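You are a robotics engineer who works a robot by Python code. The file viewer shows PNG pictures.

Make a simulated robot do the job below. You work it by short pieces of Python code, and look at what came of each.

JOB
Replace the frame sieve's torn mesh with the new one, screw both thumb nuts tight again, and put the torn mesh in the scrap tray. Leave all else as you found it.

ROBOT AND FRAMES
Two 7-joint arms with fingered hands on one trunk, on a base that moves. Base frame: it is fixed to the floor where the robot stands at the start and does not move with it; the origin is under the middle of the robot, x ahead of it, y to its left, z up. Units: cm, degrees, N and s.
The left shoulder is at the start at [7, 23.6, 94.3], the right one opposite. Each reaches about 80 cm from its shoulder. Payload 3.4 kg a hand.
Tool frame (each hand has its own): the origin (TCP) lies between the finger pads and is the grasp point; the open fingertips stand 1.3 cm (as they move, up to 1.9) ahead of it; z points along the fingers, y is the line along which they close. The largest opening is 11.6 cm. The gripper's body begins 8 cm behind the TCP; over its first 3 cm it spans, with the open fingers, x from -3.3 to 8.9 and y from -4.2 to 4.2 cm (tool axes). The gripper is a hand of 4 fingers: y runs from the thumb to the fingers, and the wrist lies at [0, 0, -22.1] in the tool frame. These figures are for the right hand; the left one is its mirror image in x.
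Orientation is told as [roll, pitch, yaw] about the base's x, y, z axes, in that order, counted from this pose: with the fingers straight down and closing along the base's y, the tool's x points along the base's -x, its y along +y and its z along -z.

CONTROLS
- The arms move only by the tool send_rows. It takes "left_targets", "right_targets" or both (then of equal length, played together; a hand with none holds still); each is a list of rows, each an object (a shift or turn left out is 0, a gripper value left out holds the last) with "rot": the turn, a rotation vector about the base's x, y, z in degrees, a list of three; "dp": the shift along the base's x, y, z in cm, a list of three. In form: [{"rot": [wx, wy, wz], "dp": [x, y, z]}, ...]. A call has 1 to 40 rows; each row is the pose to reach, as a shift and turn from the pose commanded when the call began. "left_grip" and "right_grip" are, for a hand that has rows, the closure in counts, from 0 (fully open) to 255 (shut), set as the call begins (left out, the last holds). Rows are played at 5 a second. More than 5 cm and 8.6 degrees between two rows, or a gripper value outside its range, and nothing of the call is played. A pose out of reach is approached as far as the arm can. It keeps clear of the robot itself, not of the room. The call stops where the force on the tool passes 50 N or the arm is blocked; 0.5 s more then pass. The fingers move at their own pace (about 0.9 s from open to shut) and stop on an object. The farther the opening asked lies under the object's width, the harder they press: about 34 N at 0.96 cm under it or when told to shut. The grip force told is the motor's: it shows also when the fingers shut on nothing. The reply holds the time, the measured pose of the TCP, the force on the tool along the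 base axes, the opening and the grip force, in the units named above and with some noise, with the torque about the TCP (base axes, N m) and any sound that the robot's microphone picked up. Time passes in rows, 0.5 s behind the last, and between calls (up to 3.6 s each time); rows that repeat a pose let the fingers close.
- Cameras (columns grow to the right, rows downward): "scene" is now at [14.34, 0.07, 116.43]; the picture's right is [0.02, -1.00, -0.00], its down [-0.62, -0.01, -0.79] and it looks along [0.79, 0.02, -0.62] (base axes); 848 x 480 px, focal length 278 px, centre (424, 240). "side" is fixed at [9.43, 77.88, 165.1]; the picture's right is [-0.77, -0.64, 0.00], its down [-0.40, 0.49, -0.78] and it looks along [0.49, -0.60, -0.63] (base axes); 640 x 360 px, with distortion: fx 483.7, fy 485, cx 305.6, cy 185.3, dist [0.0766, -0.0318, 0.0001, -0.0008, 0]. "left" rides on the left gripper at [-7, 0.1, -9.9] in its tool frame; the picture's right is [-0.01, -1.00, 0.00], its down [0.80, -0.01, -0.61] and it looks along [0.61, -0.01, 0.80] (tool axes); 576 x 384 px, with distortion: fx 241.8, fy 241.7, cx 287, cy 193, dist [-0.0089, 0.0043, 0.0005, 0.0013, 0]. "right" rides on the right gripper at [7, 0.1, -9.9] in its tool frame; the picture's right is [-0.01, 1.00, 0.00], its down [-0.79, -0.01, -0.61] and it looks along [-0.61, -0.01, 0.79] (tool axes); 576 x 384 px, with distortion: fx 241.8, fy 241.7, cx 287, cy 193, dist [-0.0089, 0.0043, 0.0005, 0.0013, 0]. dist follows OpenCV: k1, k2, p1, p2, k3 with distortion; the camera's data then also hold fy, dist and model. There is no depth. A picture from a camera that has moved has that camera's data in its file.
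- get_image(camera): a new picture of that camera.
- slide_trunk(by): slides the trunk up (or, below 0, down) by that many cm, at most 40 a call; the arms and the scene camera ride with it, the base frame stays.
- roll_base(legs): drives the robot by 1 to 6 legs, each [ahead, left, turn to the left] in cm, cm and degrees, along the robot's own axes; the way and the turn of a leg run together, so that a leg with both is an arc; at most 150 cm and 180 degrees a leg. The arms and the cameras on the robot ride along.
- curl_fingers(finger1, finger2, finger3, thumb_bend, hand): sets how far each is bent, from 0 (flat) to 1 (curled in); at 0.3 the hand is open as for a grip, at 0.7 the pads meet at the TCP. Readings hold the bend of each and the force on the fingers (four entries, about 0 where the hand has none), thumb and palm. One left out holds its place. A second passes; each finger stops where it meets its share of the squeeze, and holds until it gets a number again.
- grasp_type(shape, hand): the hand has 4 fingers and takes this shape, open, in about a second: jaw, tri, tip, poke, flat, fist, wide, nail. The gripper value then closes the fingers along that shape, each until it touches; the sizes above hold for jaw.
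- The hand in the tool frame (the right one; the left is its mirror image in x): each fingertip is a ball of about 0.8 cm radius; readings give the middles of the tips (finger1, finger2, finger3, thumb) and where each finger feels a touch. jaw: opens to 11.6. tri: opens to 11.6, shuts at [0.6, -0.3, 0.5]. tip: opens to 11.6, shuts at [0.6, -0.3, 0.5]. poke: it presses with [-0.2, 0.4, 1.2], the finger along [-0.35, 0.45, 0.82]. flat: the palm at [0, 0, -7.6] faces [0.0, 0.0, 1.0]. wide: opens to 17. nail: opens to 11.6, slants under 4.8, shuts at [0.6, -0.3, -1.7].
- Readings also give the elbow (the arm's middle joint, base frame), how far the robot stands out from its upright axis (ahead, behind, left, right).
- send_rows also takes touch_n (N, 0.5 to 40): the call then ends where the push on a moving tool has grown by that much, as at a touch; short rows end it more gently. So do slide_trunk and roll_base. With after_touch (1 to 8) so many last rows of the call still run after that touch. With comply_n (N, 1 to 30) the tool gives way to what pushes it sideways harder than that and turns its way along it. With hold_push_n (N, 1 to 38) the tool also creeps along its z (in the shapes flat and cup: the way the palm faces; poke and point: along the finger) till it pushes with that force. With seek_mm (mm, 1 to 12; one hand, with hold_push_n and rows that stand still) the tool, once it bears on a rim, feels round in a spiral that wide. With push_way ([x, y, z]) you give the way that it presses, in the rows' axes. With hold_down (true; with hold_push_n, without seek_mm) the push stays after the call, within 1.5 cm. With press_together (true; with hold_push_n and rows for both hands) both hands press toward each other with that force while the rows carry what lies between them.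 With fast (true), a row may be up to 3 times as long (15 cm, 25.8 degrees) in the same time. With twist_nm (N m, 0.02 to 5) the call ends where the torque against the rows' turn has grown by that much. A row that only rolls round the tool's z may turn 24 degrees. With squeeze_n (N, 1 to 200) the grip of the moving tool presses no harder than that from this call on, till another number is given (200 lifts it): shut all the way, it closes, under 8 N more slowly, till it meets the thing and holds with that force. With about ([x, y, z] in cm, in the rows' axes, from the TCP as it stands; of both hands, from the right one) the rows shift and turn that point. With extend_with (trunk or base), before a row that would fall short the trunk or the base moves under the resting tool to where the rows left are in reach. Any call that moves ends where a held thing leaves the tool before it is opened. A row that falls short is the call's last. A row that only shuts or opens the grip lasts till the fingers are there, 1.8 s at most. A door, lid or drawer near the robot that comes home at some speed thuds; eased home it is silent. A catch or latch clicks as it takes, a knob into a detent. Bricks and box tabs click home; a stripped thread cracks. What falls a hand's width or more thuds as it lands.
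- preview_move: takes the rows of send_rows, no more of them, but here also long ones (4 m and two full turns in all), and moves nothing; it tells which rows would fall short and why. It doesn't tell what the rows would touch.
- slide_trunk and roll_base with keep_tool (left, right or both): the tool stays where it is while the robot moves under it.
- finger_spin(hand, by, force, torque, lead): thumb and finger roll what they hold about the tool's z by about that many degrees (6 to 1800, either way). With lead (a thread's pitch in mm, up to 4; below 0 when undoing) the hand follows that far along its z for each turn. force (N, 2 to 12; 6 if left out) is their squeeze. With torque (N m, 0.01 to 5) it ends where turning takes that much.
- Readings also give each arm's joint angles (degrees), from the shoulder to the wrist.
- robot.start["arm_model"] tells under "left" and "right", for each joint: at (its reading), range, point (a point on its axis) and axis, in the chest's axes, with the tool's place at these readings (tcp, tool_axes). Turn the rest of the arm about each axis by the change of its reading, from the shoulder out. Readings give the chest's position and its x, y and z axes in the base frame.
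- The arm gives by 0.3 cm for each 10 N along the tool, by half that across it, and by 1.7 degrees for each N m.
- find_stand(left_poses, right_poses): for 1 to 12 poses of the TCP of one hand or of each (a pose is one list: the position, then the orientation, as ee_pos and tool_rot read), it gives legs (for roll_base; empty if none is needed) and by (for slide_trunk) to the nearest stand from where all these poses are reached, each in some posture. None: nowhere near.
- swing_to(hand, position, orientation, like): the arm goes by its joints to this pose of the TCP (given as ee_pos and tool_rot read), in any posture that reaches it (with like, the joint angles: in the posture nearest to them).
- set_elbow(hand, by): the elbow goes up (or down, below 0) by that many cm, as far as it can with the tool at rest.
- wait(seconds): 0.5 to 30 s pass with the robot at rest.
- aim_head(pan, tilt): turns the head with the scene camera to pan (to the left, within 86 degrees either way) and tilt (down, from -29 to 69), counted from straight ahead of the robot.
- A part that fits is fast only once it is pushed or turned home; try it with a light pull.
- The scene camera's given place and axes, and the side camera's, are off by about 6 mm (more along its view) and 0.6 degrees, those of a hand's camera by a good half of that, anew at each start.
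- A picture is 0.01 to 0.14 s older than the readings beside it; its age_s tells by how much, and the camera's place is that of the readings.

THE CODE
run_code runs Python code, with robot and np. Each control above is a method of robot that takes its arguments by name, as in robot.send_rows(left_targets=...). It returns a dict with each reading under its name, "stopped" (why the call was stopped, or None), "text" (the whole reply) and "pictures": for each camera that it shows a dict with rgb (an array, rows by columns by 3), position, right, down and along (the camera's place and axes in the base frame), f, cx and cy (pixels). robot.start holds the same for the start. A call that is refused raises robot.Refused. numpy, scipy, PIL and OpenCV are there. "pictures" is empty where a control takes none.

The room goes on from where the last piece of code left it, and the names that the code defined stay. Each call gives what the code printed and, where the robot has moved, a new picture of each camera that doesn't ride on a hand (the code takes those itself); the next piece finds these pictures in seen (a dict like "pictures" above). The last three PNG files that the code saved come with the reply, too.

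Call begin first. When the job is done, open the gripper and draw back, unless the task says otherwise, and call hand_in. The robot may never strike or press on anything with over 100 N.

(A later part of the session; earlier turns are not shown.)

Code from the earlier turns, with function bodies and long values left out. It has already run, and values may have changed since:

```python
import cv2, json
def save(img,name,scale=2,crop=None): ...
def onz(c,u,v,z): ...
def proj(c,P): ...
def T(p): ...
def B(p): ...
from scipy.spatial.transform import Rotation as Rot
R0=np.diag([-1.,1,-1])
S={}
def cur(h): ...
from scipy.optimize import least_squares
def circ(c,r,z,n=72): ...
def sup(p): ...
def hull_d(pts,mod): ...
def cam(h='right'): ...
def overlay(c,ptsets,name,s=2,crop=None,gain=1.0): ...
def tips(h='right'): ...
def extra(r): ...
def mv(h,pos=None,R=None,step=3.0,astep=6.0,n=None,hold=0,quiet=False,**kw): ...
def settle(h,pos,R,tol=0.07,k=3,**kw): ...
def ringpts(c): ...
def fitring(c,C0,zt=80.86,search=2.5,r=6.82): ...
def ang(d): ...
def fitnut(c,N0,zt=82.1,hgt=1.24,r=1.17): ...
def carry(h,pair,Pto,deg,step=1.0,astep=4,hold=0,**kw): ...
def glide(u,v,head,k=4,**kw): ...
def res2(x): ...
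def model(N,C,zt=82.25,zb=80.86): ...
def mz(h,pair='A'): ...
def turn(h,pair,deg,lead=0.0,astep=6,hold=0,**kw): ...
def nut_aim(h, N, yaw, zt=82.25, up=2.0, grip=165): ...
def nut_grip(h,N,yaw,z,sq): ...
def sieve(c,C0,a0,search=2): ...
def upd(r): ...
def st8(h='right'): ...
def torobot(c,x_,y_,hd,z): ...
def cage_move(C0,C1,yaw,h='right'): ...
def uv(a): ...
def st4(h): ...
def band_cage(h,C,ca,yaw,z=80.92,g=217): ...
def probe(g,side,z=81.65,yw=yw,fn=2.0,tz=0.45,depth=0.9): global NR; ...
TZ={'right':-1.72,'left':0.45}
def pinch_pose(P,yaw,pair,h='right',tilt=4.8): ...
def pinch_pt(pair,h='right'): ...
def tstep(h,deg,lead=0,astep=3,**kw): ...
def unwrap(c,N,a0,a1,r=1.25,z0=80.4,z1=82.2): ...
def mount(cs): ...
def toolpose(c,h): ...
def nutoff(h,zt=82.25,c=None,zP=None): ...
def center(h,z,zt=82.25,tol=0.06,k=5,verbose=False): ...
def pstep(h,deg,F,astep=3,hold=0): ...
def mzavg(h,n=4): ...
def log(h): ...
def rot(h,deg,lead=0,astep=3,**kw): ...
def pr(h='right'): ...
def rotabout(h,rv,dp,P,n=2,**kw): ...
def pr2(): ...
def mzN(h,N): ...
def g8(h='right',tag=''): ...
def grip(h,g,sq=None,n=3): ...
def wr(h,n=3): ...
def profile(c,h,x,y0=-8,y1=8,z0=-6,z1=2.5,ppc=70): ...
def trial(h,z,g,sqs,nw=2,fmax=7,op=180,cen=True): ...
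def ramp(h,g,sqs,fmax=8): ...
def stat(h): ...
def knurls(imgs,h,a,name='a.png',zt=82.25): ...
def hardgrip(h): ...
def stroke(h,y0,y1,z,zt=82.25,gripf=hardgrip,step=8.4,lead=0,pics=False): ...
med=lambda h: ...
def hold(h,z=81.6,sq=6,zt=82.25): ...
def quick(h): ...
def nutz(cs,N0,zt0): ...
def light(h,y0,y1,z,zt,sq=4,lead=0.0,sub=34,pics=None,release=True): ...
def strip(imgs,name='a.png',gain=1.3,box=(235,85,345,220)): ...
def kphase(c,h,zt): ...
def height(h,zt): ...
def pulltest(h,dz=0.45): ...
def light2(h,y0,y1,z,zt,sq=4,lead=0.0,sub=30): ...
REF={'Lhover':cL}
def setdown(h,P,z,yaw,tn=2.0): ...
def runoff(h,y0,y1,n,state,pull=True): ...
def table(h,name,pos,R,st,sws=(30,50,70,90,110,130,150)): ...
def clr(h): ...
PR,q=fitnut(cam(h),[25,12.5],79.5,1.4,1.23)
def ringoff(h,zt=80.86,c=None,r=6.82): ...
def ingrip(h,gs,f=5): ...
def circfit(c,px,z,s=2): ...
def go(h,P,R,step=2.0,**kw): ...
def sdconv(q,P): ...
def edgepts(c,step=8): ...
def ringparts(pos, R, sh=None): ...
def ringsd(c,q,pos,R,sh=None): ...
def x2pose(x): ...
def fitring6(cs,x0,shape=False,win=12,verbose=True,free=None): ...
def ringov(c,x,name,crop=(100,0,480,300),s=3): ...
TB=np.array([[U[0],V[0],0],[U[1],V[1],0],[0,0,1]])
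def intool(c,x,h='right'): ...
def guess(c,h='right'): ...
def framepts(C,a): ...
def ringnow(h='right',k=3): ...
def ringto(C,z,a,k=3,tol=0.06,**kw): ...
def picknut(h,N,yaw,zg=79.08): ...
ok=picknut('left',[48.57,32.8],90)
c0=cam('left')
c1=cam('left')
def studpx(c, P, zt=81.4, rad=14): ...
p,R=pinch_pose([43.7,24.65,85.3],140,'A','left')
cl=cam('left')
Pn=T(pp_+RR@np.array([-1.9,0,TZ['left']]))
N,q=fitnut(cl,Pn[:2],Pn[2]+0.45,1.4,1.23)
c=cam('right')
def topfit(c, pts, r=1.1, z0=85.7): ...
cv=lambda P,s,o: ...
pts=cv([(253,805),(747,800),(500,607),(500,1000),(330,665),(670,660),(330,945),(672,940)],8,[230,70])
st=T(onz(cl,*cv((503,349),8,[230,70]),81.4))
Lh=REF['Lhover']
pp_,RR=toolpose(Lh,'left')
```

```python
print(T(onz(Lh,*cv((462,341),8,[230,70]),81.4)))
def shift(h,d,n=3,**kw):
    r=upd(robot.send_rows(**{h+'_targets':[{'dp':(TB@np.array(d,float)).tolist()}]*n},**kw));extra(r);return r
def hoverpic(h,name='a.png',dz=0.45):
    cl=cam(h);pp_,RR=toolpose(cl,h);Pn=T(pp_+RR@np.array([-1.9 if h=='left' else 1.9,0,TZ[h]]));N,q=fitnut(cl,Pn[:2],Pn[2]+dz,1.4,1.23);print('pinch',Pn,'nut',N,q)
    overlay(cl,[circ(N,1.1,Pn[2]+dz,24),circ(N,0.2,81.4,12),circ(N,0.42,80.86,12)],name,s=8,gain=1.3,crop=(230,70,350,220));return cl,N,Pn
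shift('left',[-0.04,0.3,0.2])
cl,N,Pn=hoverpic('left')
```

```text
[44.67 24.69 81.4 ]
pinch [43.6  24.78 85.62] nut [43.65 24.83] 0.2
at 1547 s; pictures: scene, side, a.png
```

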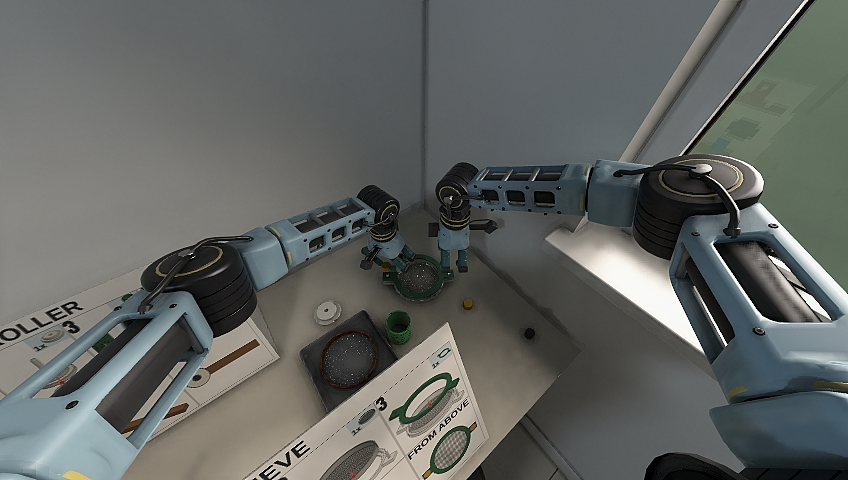

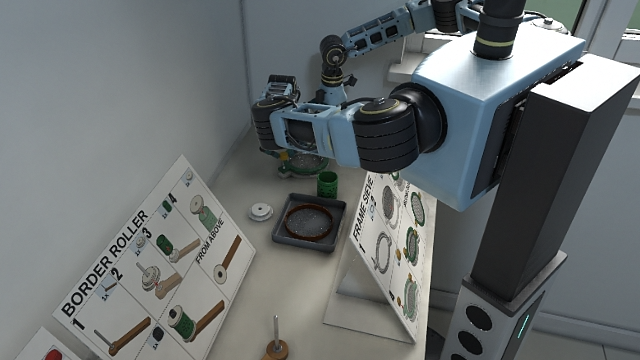

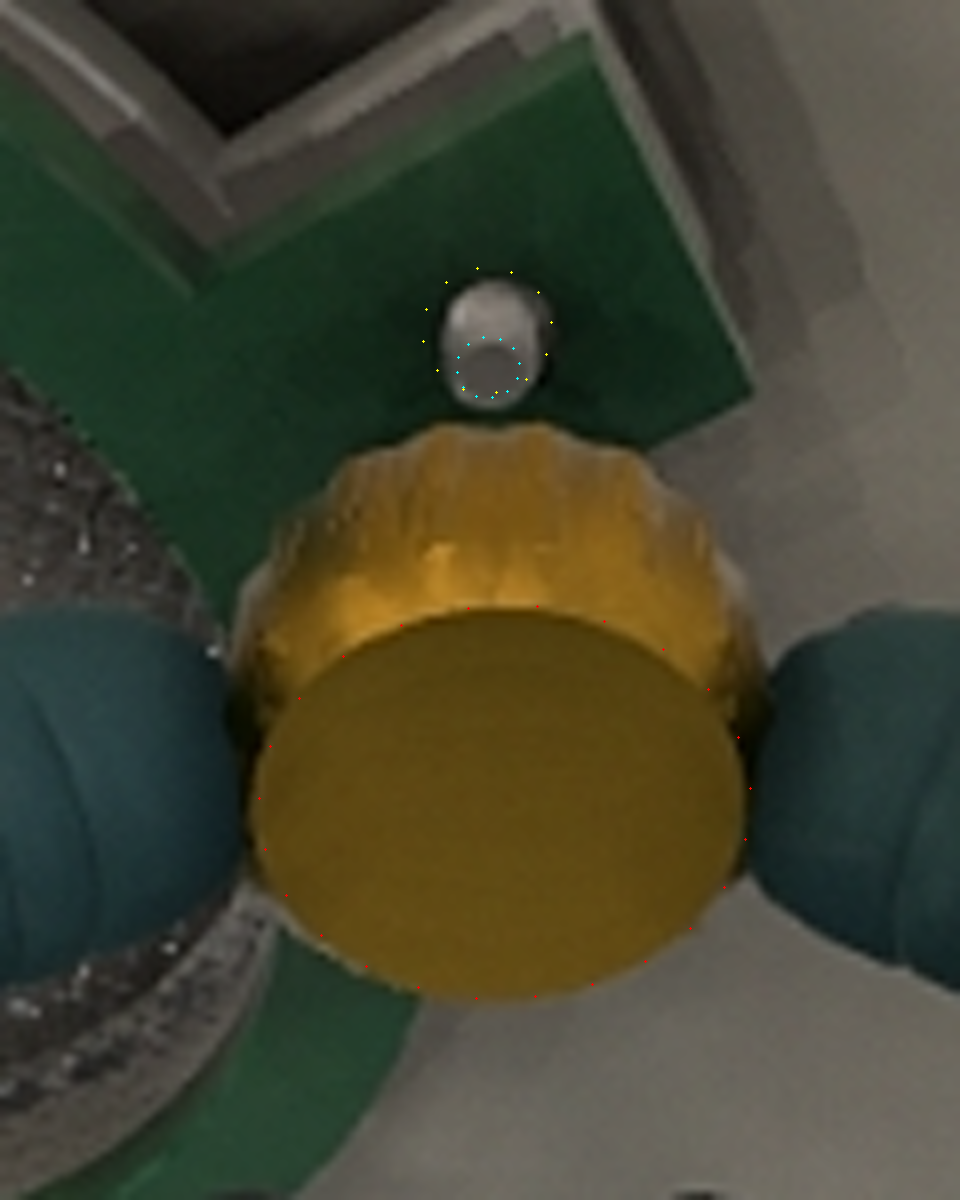

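```python
corner=[T(onz(cl,*cv(q_,8,[230,70]),80.85))[:2] for q_ in((752,395),(590,32))];stud=T(onz(cl,*cv((492,375),8,[230,70]),81.4))[:2];print(stud,corner)
def lugov(h,corner,stud,name='a.png',dz=0.45):
    cl=cam(h);pp_,RR=toolpose(cl,h);Pn=T(pp_+RR@np.array([-1.9 if h=='left' else 1.9,0,TZ[h]]));N,q=fitnut(cl,Pn[:2],Pn[2]+dz,1.4,1.23);print('pinch',Pn,'nut',N,q)
    d=N-stud
    overlay(cl,[circ(N,1.1,Pn[2]+dz,24),np.array([B([*(k+d),80.85]) for k in corner]),np.array([B([*(corner[0]+d+(corner[1]-corner[0])*t),80.85]) for t in np.linspace(0.1,0.9,9)])],name,s=8,gain=1.3,crop=(230,70,360,220));return cl
dz=83.0-85.6
r=upd(robot.send_rows(left_targets=[{'dp':[0,0,dz*(i+1)/6]} for i in range(6)]+[{'dp':[0,0,dz]}],touch_n=2));extra(r);g8('left')
c1=lugov('left',corner,stud)
```

```text
[43.7 24.8] [array([45.44, 25.21]), array([43.37, 26.72])]
 z 82.86 yaw 140.0 y 1.73 -1.98 tz -1.74 -1.69 B y 1.41 rel [[0.09, -0.51, 0.01], [-0.1, 0.69, -0.02]] ff 4.3 4.3 gf 4.1 F [-0.5, -0.1, -0.9] Mz -0.028 
pinch [43.75 24.83 82.89] nut [43.81 25.01] 0.3
at 1548 s; pictures: scene, side, a.png
```

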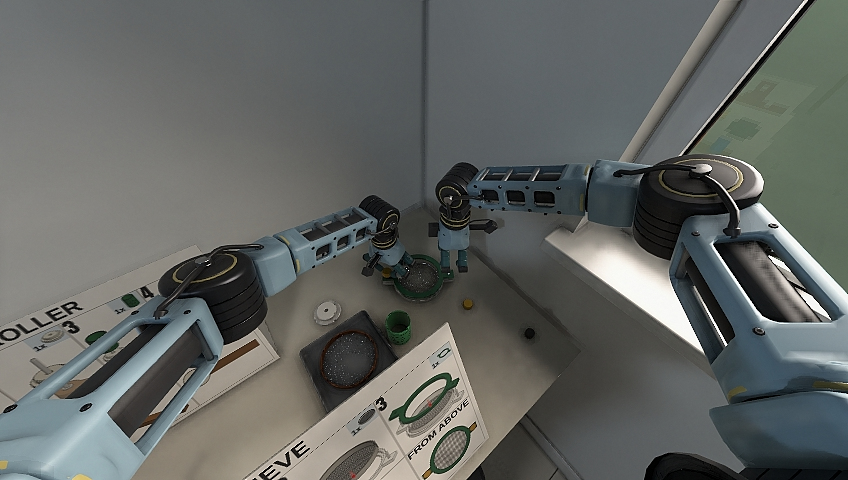

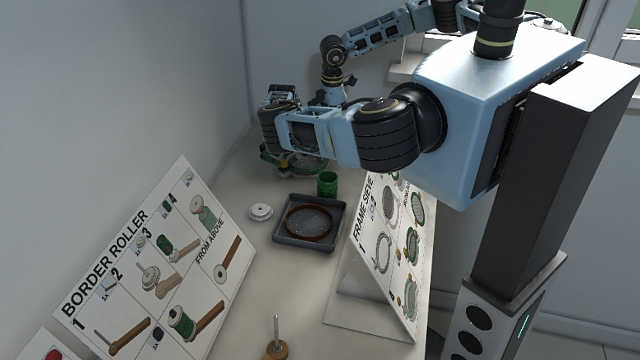

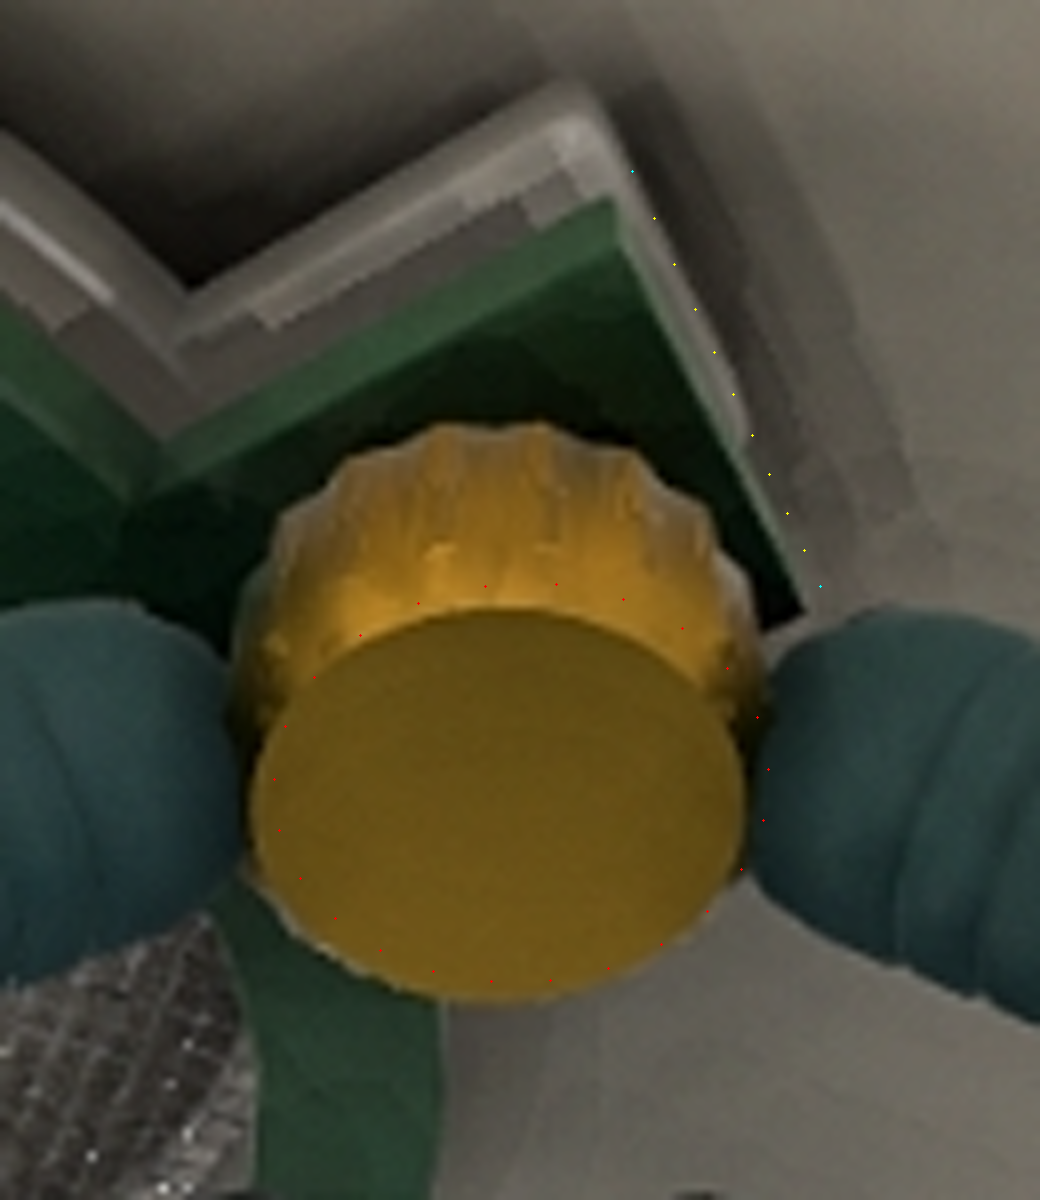

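```python
r=upd(robot.send_rows(left_targets=[{'dp':[0,0,-0.06*(i+1)]} for i in range(16)],touch_n=1.5));extra(r);g8('left')
upd(robot.wait(seconds=0.5));g8('left');extra(S)
c2=cam('left');strip([c1,c2],box=(220,80,360,230))
```

```text
>> ["stopped in row 15 (left hand): the force on the tool changed by as much as was asked; the commanded pose now lies on the row's line, as far along as the tool got"]
 z 82.13 yaw 140.1 y 1.73 -1.94 tz -1.74 -1.84 B y 1.41 rel [[0.04, -0.58, 0.05], [-0.06, 0.6, 0.02]] ff 5.3 4.2 gf 4.5 F [-0.9, -0.7, 0.0] Mz 0.037 stopped in row 15 (left hand): the force on the tool changed by as much as was asked; the commanded pose now lies on the row's line, as far along as the tool got
 z 82.13 yaw 140.1 y 1.73 -1.94 tz -1.74 -1.84 B y 1.41 rel [[0.12, -0.52, 0.06], [0.08, 0.63, 0.05]] ff 4.3 5.1 gf 4.2 F [0.11, 0.04, 0.03] Mz -0.037
at 1552 s; pictures: scene, side, a.png
```

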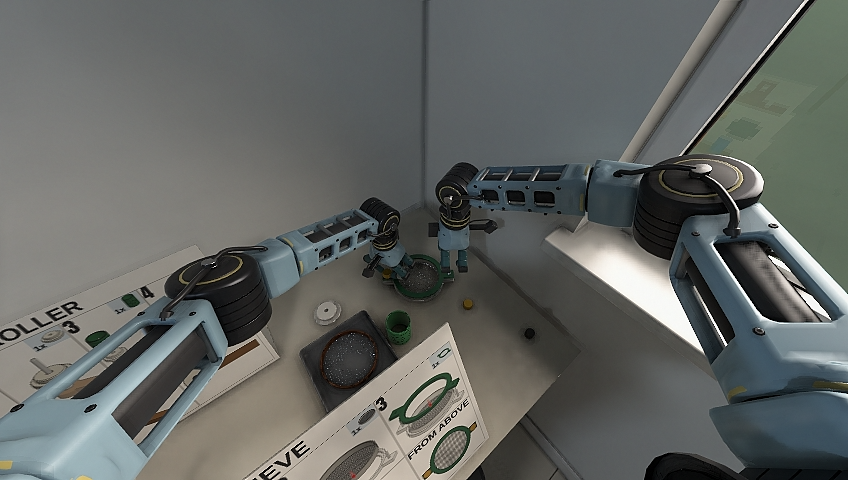

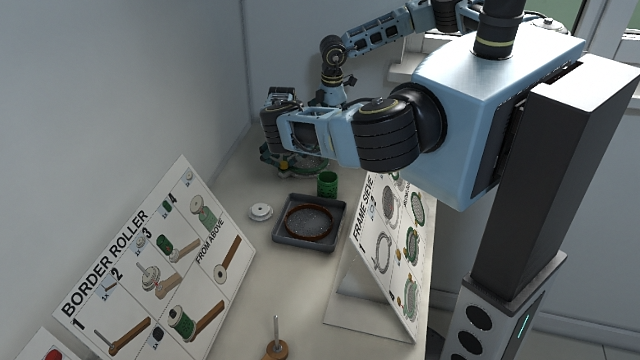

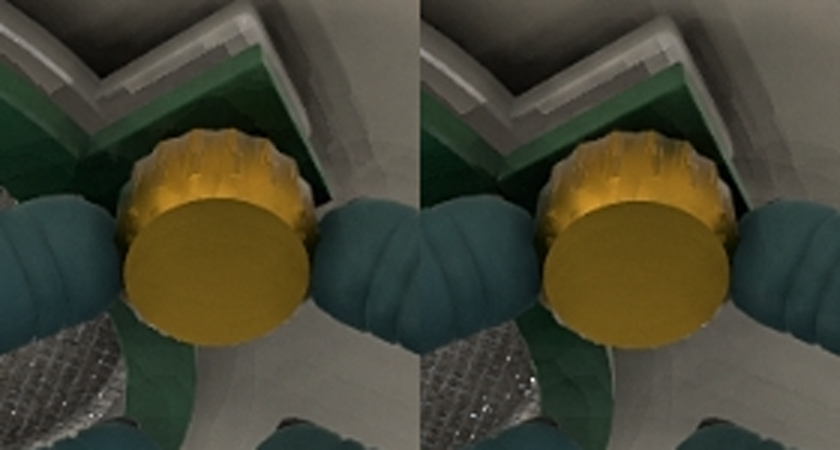

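```python
def midpt(h):
    ft=np.array(S[h+'_fingertips']);p,R=cur(h);m=(ft[0]+ft[3])/2;m[0]=1.9 if h=='right' else -1.9;return p+R@m
def rot2(h,deg,lead=0,astep=6,extra_dz=0,**kw):
    n=max(1,int(np.ceil(abs(deg)/astep)));ab=(midpt(h)-cur(h)[0]).tolist()
    rows=[{'rot':[0,0,deg*(i+1)/n],'dp':[0,0,lead*deg/360*(i+1)/n+extra_dz]} for i in range(n)]
    r=upd(robot.send_rows(**{h+'_targets':rows},about=ab,**kw));extra(r);return r
ims=[cam('left')]
for i in range(4):
    rot2('left',-32,lead=0.125,extra_dz=-0.04 if i<2 else 0);g8('left');ims.append(cam('left'))
    if not stat('left'): print('abort');break
strip(ims,box=(220,80,360,230))
upd(robot.wait(seconds=0.5));print(S['left_mean force'],[kphase(c_,'left',82.6) for c_ in ims])
```

```text
z 82.15 yaw 108.1 y 1.73 -1.94 tz -1.74 -1.84 B y 1.41 rel [[-0.02, -0.53, 0.04], [0.03, 0.53, 0.06]] ff 4.2 4.8 gf 4.2 F [0.7, 0.8, 0.2] Mz -0.002 
 z 82.22 yaw 76.4 y 1.73 -1.94 tz -1.74 -1.84 B y 1.41 rel [[-0.07, -0.57, 0.02], [0.02, 0.68, 0.01]] ff 4.4 4.7 gf 3.8 F [-0.3, -1.2, 0.6] Mz -0.03 
 z 82.08 yaw 44.3 y 1.73 -1.94 tz -1.74 -1.84 B y 1.41 rel [[0.06, -0.53, 0.15], [0.1, 0.66, 0.05]] ff 4.2 5.0 gf 4.2 F [0.9, -0.5, 1.2] Mz 0.06 
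 z 82.17 yaw 12.2 y 1.73 -1.94 tz -1.74 -1.84 B y 1.41 rel [[-0.04, -0.44, 0.05], [0.09, 0.68, 0.02]] ff 4.7 4.5 gf 4.2 F [-0.5, -0.1, -0.3] Mz 0.02 
[-0.76, -0.04, 0.24] [(-8.0, 0.038), (-6.0, 0.036), (-6.5, 0.048), (-6.0, 0.04), (-4.1, 0.037)]
at 1559 s; pictures: scene, side, a.png
```

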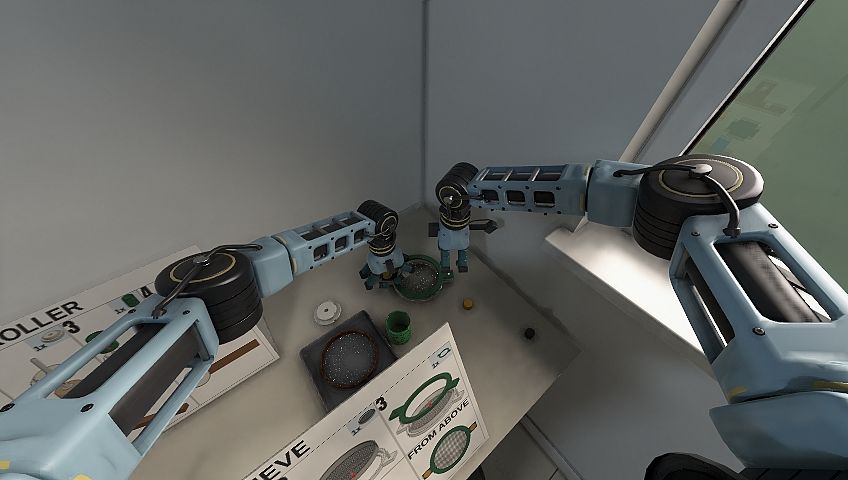

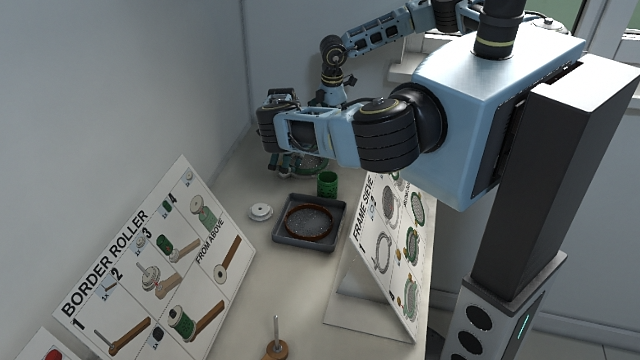

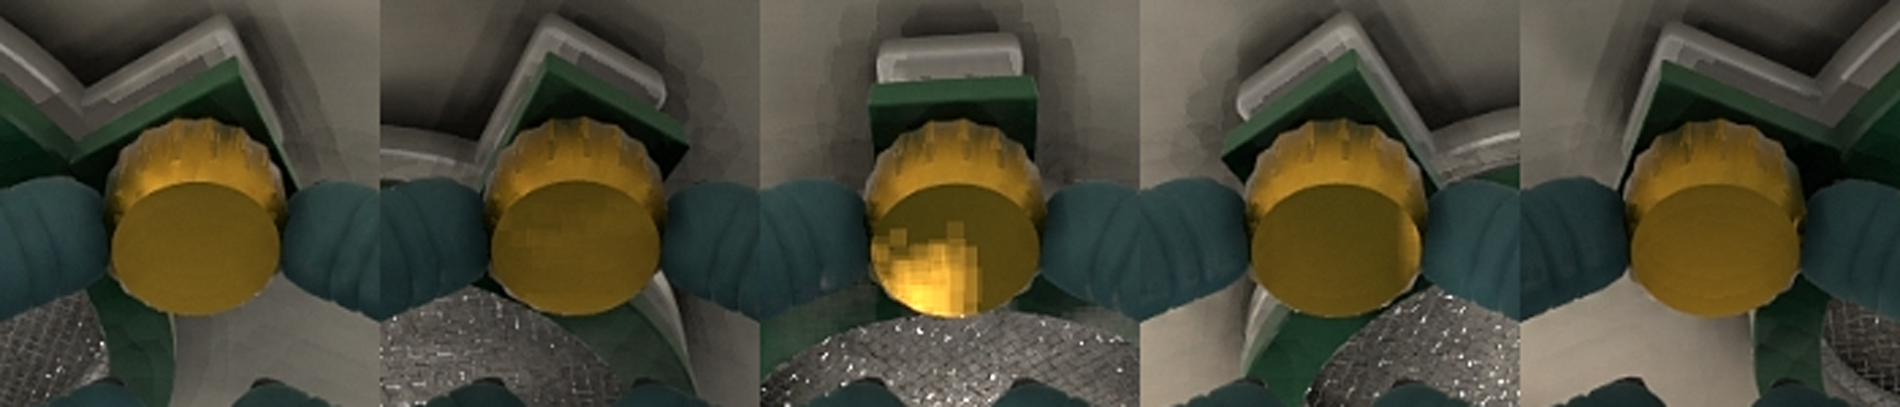

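```python
ca=cam('left');cra=cam('right')
F=pulltest('left');cb=cam('left');crb=cam('right');print('pull',F);g8('left')
shift('left',[0,0,-0.45],n=3);g8('left')
cc=cam('left');strip([ca,cb,cc],box=(220,80,360,230));strip([cra,crb],'b.png',box=(220,190,340,300))
```

```text
pull -2.15
 z 82.43 yaw 12.2 y 1.73 -1.92 tz -1.74 -1.74 B y 1.41 rel [[-0.02, -0.56, 0.07], [0.11, 0.64, 0.03]] ff 3.6 4.0 gf 3.5 F [-0.03, -0.07, -2.08] Mz -0.027 
 z 82.17 yaw 12.1 y 1.73 -1.90 tz -1.74 -1.86 B y 1.41 rel [[0.0, -0.56, 0.08], [0.1, 0.58, 0.03]] ff 4.6 4.1 gf 4.4 F [0.36, 0.54, 0.11] Mz -0.015
at 1563 s; pictures: scene, side, a.png, b.png
```

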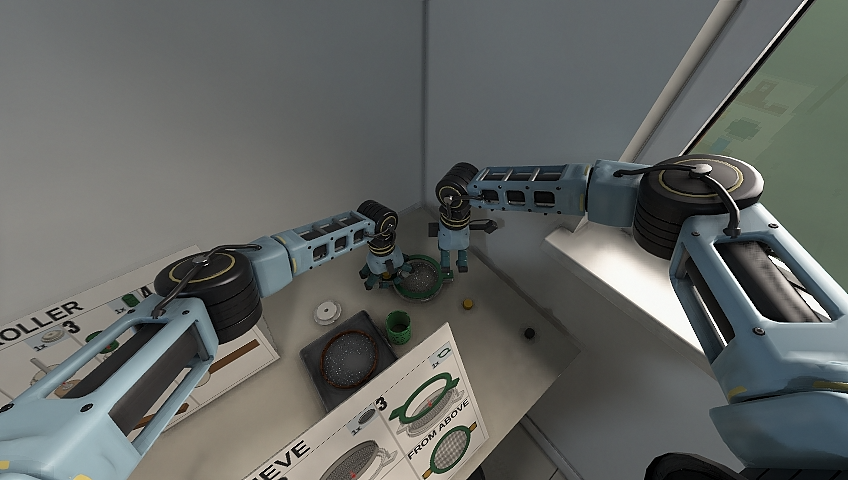

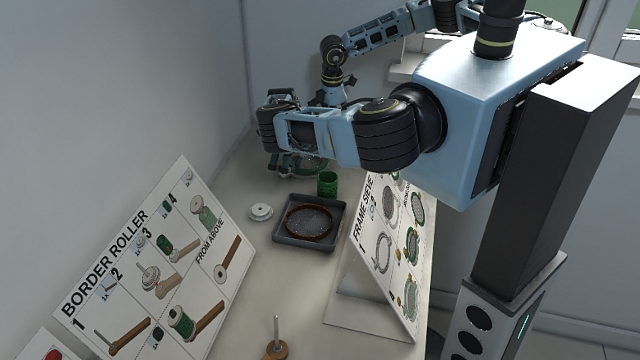

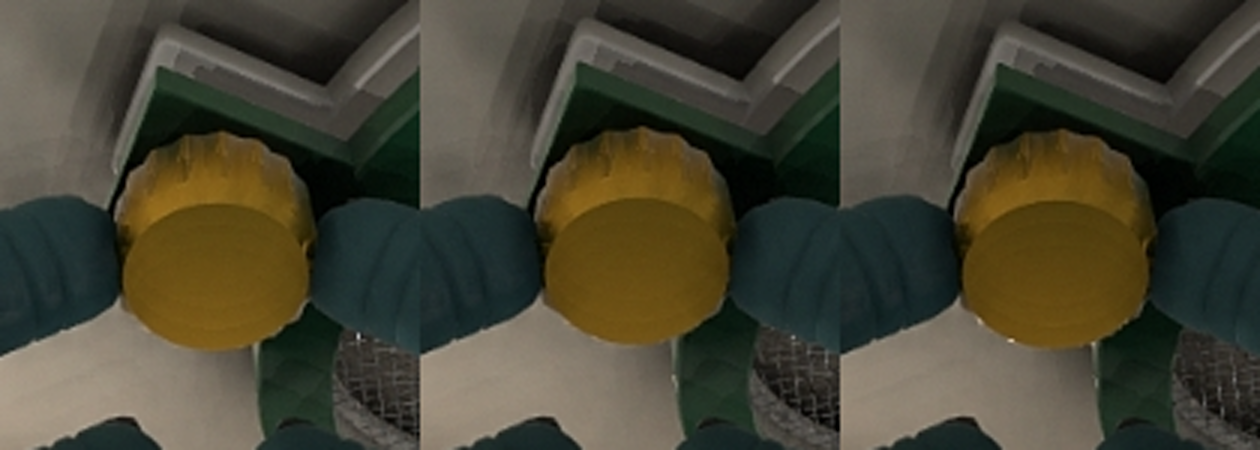

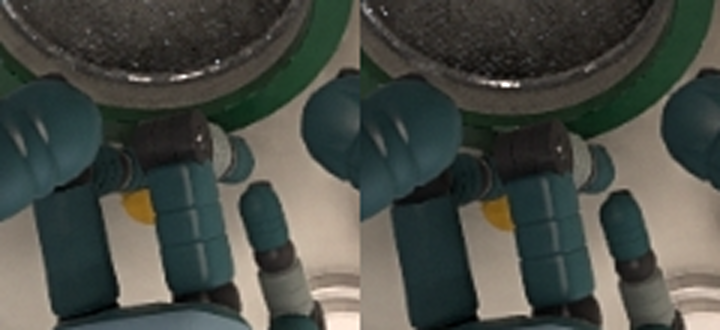

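```python
import contextlib, io
grip('left',186)
stL={'a':128,'zt':82.65,'pitch':0.125}
def rundown(h,y0,y1,n,st):
    for k in range(n):
        zt=st['zt']
        ok,ims=light2(h,y0,y1,zt-0.45,zt,lead=st['pitch'],sub=33)
        if not ok: return 'abort'
        st['a']+=y0-y1;st['c']=(ims[0],ims[-1]);print('total',st['a'],'zt',round(zt,2))
        grip(h,186);st['zt']-=st['pitch']*(y0-y1)/360
    return 'more'
print(rundown('left',140,10,4,stL));strip(list(stL['c']),box=(200,70,380,240));clr('left')
```

```text
N [43.83 25.12] z2 82.52 dphase [ 1.6  3.2 -0.4 -5.4] Mz [0.028, 0.057, 0.001, 0.006] total 258 zt 82.65
N [43.64 25.2 ] z2 82.46 dphase [-8.  -0.5  2.3  0.2] Mz [-0.013, 0.018, 0.041, 0.034] total 388 zt 82.6
N [43.54 25.21] z2 82.5 dphase [ 1.5  3.5  0.8 -1. ] Mz [0.008, 0.048, 0.039, 0.039] total 518 zt 82.56
N [43.63 25.21] z2 82.41 dphase [6.7 0.7 1.5 3.4] Mz [0.024, 0.01, 0.029, 0.023] total 648 zt 82.51
more
   left clear [22.0, 9.1] el [ 35.   52.6 113.3] tcp [41.47 25.47 80.46] chest 123.36
at 1611 s; pictures: scene, side, a.png
```

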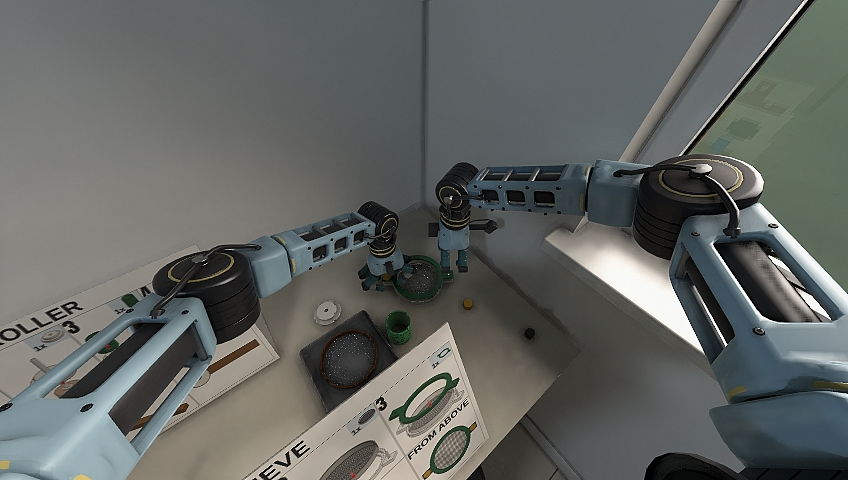

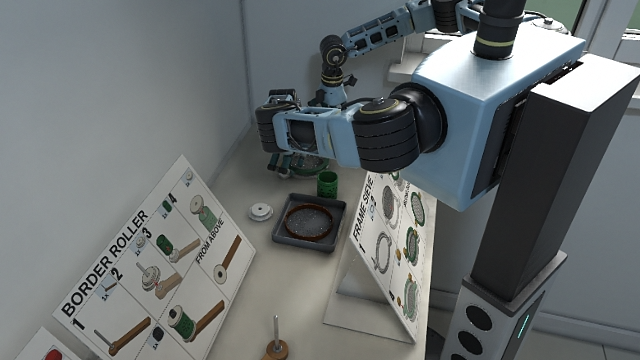

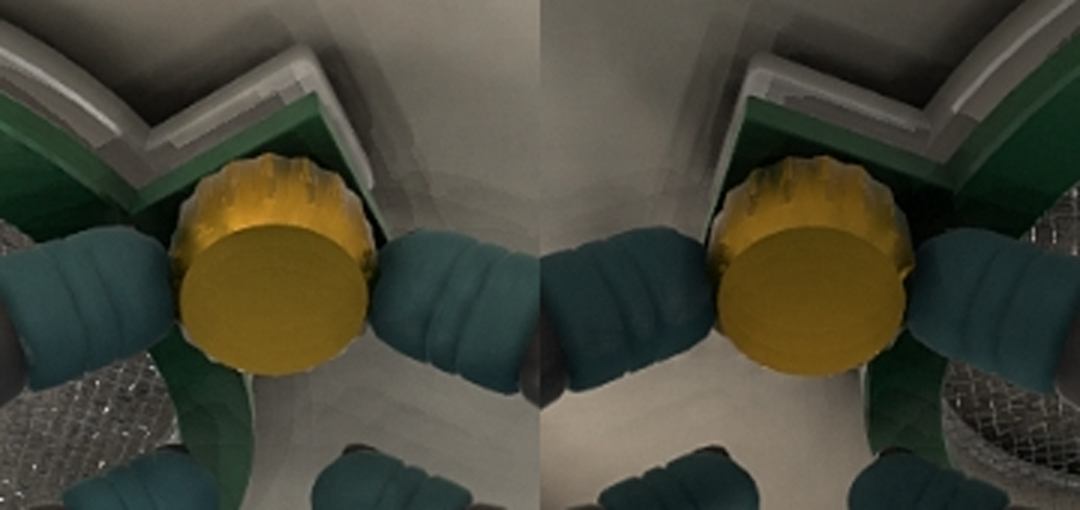

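```python
stL['zt']=82.42
print(rundown('left',140,10,2,stL))
rot('left',80-S['left_tool_rot'][2],astep=8.4);print(nutoff('left',stL['zt']))
NLc=nutoff('left',stL['zt'])[0]
p,R=cur('left');mv('left',p+[0,0,4],R,step=1.0,quiet=True,touch_n=4)
p,R=pinch_pose([46.5,29,90],80,'A','left');mv('left',p,R,step=2,quiet=True);clr('left')
x_,y_,hd=S['robot x, y, heading'];st=(*T([x_,y_]),hd,S['chest position'][2]);print(st)
for yaw in(75,135):
  for z in(st[3],128,133.6):
    p,R=pinch_pose([*PR,79.1],yaw,'A','right');table('right','yaw%d'%yaw,p,R,(*st[:3],z),sws=(10,30,50,70))
clr('right')
```

```text
N [43.63 25.15] z2 82.22 dphase [ 6.1  0.8  0.6 -1. ] Mz [0.044, 0.025, 0.007, 0.011] total 778 zt 82.42
N [43.53 25.28] z2 82.32 dphase [ 9.6  3.1 -0.6  3.9] Mz [-0.027, -0.02, 0.024, 0.033] total 908 zt 82.37
more
(array([43.53, 24.85]), array([ 0.09, -0.04]), array([-0.02, -0.1 ]))
   left clear [25.8, 10.7] el [ 38.8  58.  116.7] tcp [45.21 27.45 88.51] chest 123.36
(np.float64(-5.179033069455748), np.float64(50.86434720376822), -8.3, 123.36)
yaw75 (np.float64(-5.179033069455748), np.float64(50.86434720376822), -8.3, 123.36) d 46.8 err 0.0
     (50, (np.float64(3.7), np.float64(13.4)), [5.0, 6.0, 122.0])
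     (70, (np.float64(2.4), np.float64(13.5)), [2.0, 5.0, 117.0])
yaw75 (np.float64(-5.179033069455748), np.float64(50.86434720376822), -8.3, 128) d 49.3 err 0.0
     (50, (np.float64(4.1), np.float64(13.1)), [6.0, 8.0, 123.0])
     (70, (np.float64(3.3), np.float64(13.3)), [3.0, 6.0, 119.0])
yaw75 (np.float64(-5.179033069455748), np.float64(50.86434720376822), -8.3, 133.6) d 52.7 err 0.0
     (50, (np.float64(4.8), np.float64(12.4)), [6.0, 10.0, 124.0])
     (70, (np.float64(4.3), np.float64(12.6)), [4.0, 9.0, 121.0])
yaw135 (np.float64(-5.179033069455748), np.float64(50.86434720376822), -8.3, 123.36) d 46.6 err 0.0
     (50, (np.float64(3.7), np.float64(13.3)), [5.0, 6.0, 122.0])
     (70, (np.float64(2.4), np.float64(13.3)), [2.0, 5.0, 118.0])
yaw135 (np.float64(-5.179033069455748), np.float64(50.86434720376822), -8.3, 128) d 49.2 err 0.0
     (50, (np.float64(4.1), np.float64(13.1)), [6.0, 8.0, 123.0])
     (70, (np.float64(3.3), np.float64(13.3)), [2.0, 6.0, 119.0])
yaw135 (np.float64(-5.179033069455748), np.float64(50.86434720376822), -8.3, 133.6) d 52.6 err 0.0
     (50, (np.float64(4.8), np.float64(12.4)), [6.0, 10.0, 124.0])
     (70, (np.float64(4.3), np.float64(12.5)), [3.0, 9.0, 121.0])
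   right clear [4.1, 17.8] el [  5.3   5.8 123.2] tcp [32.97 13.08 89.96] chest 123.36
at 1643 s; pictures: scene, side
```

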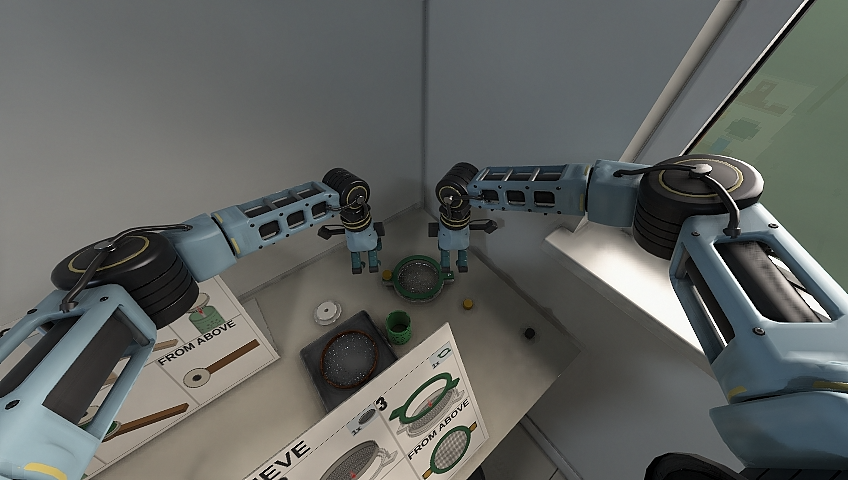

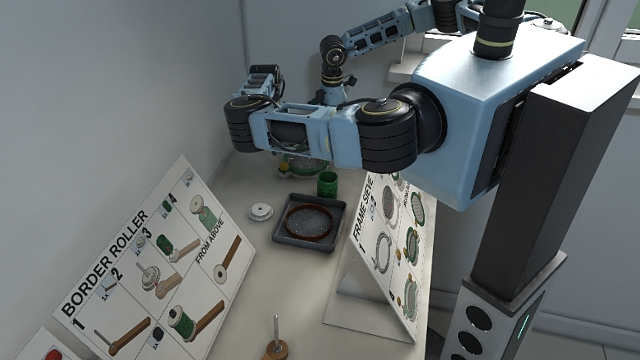

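```python
r=upd(robot.slide_trunk(by=9.5,keep_tool='right'));extra(r);clr('right');clr('left')
p,R=pinch_pose([30,12.8,86],75,'A','right');mv('right',p,R,step=1.5,quiet=True);clr('right')
c=cam('right');N,q=fitnut(c,PR,79.5,1.4,1.23);print(N,q)
p,R=pinch_pose([*N,83],75,'A','right');mv('right',p,R,step=1.5,hold=1,quiet=True,touch_n=5);clr('right')
print(nutoff('right',79.5))
c=cam('right');overlay(c,[circ(N,1.25,79.5,24)],'a.png',s=3,gain=1.3,crop=(140,0,440,300))
```

```text
right clear [4.5, 18.0] el [  7.    7.9 127.3] tcp [33.03 13.03 89.94] chest 132.6
   left clear [25.8, 19.8] el [ 39.   58.1 125.9] tcp [45.33 27.41 98.  ] chest 132.6
   right clear [5.2, 15.1] el [  5.7   7.8 124.2] tcp [31.22 14.27 84.4 ] chest 132.6
[25.03 12.81] 0.43
   right clear [5.4, 12.6] el [  3.3   6.1 123.6] tcp [26.45 14.58 81.48] chest 132.6
(array([25.11, 12.77]), array([-0.05, -0.22]), array([ 0.2, -0.1]))
at 1649 s; pictures: scene, side, a.png
```

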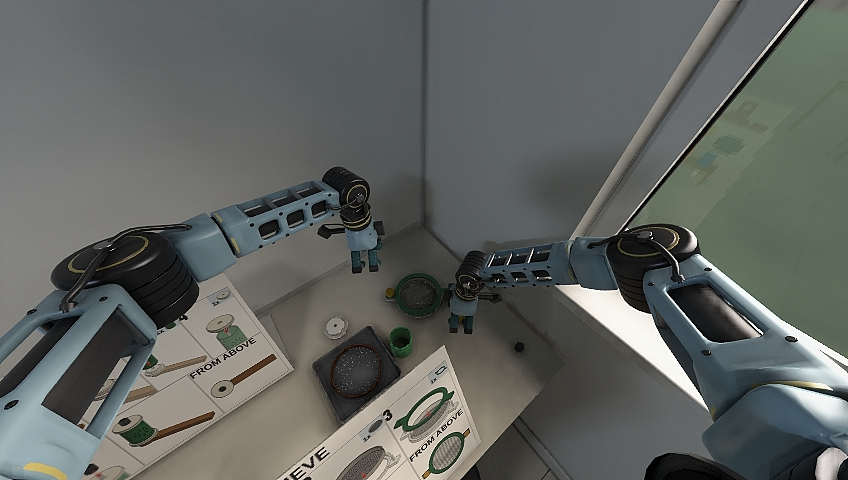

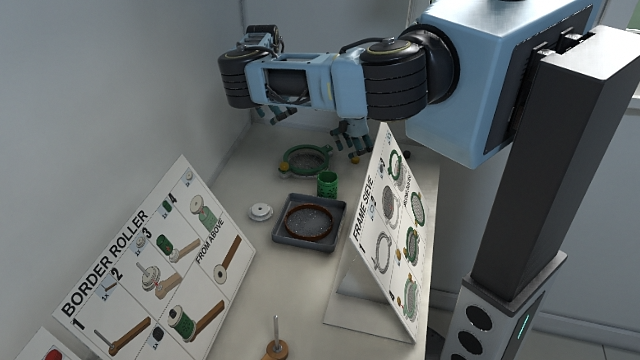

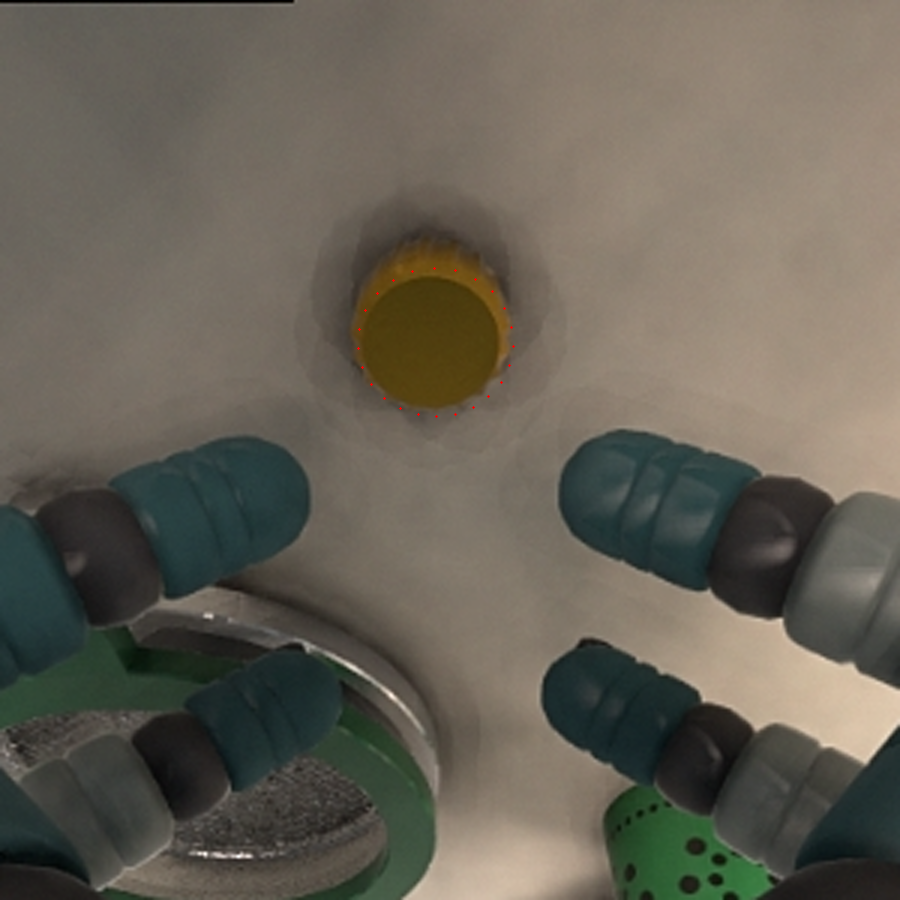

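```python
ok=picknut('right',[25.08,12.78],75);print(ok,S['right_finger forces']);clr('right')
c0=cam('right')
if ok:
    upd(robot.send_rows(right_targets=[{'dp':[0,0,0.5*(i+1)]} for i in range(4)]));g8('right','lifted')
c1=cam('right');strip([c0,c1,REF['Rhover']],box=(220,80,360,260))
```

```text
(array([25.01, 12.71]), array([0.  , 0.03]))
(array([25.08, 12.59]), array([0.01, 0.05]))
before z 79.00 yaw 74.7 y 2.26 -2.41 tz -1.80 -1.81 B y 2.37 rel [None, None] ff 0.0 0.1 gf 0.0 F [-0.1, -0.6, 0.0] Mz -0.001 
  sq4 z 78.98 yaw 74.7 y 1.89 -1.76 tz -1.70 -1.81 B y 1.44 rel [[-0.18, -0.59, -0.03], [0.06, 0.56, -0.07]] ff 3.7 3.8 gf 4.0 F [0.11, 0.01, 0.38] Mz -0.004 
True [3.7, 0.1, 0.0, 0.1, 3.8, 0.0]
   right clear [4.0, 12.9] el [  3.7   7.8 120.9] tcp [26.26 14.16 77.39] chest 132.6
lifted z 81.02 yaw 74.5 y 1.89 -1.76 tz -1.70 -1.81 B y 1.44 rel [[-0.13, -0.59, 0.04], [0.07, 0.57, 0.06]] ff 3.7 3.7 gf 3.6 F [-0.3, 0.1, -1.2] Mz 0.006
at 1656 s; pictures: scene, side, a.png
```

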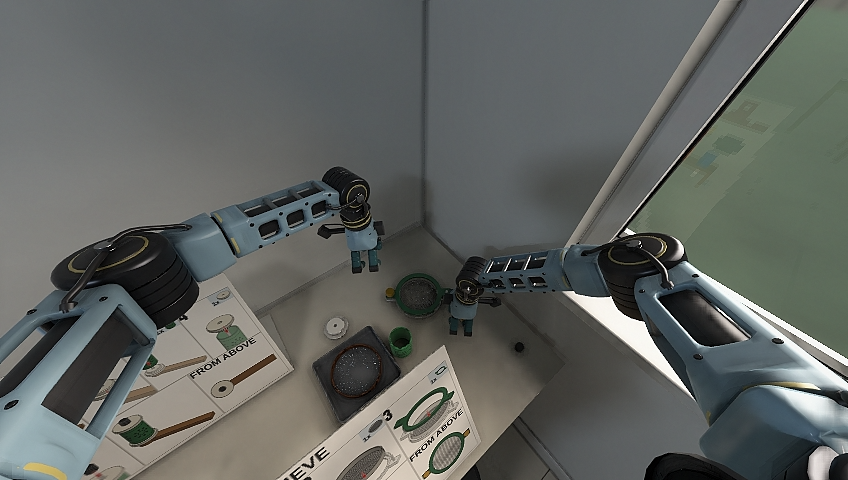

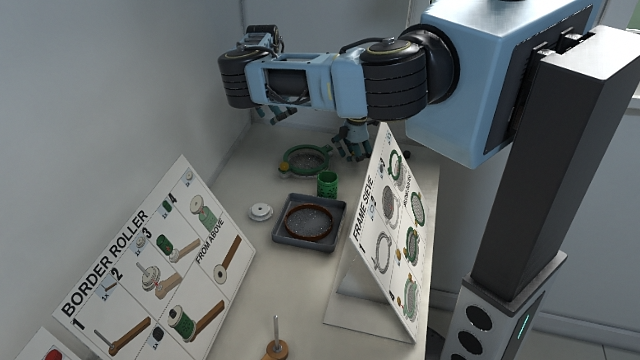

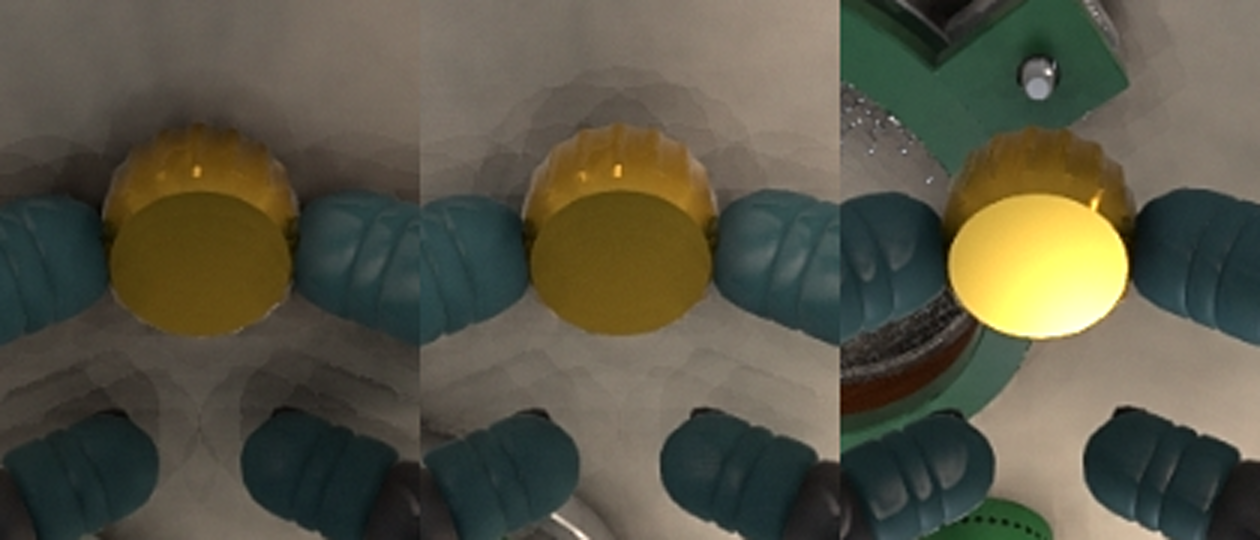

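```python
p,R=pinch_pose([26,12.7,85.6],75,'A','right');mv('right',p,R,step=1.2,quiet=True,touch_n=5)
p,R=pinch_pose([34.4,11.3,85.7],135,'A','right');mv('right',p,R,step=1.5,astep=7,hold=1,quiet=True);g8('right');clr('right')
r=upd(robot.slide_trunk(by=-7,keep_tool='right'));extra(r);clr('right');clr('left');g8('right')
cr,N,Pn=hoverpic('right')
```

```text
z 85.61 yaw 135.1 y 1.93 -1.76 tz -1.86 -1.81 B y 1.44 rel [[-0.12, -0.68, 0.1], [-0.01, 0.58, -0.03]] ff 4.2 4.2 gf 4.0 F [-0.3, 0.3, -0.6] Mz 0.03 
   right clear [7.3, 15.0] el [  8.4  12.  122. ] tcp [33.87 13.3  84.02] chest 132.58
   right clear [4.7, 16.0] el [  7.4   8.5 120.1] tcp [33.86 13.17 84.03] chest 126.01
   left clear [25.9, 13.3] el [ 39.   58.1 119.3] tcp [45.17 27.32 91.14] chest 126.01
 z 85.63 yaw 135.1 y 1.93 -1.76 tz -1.86 -1.81 B y 1.44 rel [[-0.12, -0.67, 0.04], [0.06, 0.58, 0.03]] ff 4.2 4.1 gf 3.9 F [0.0, -0.8, -1.3] Mz -0.009 
pinch [34.58 11.27 85.72] nut [34.55 11.29] 0.2
at 1663 s; pictures: scene, side, a.png
```

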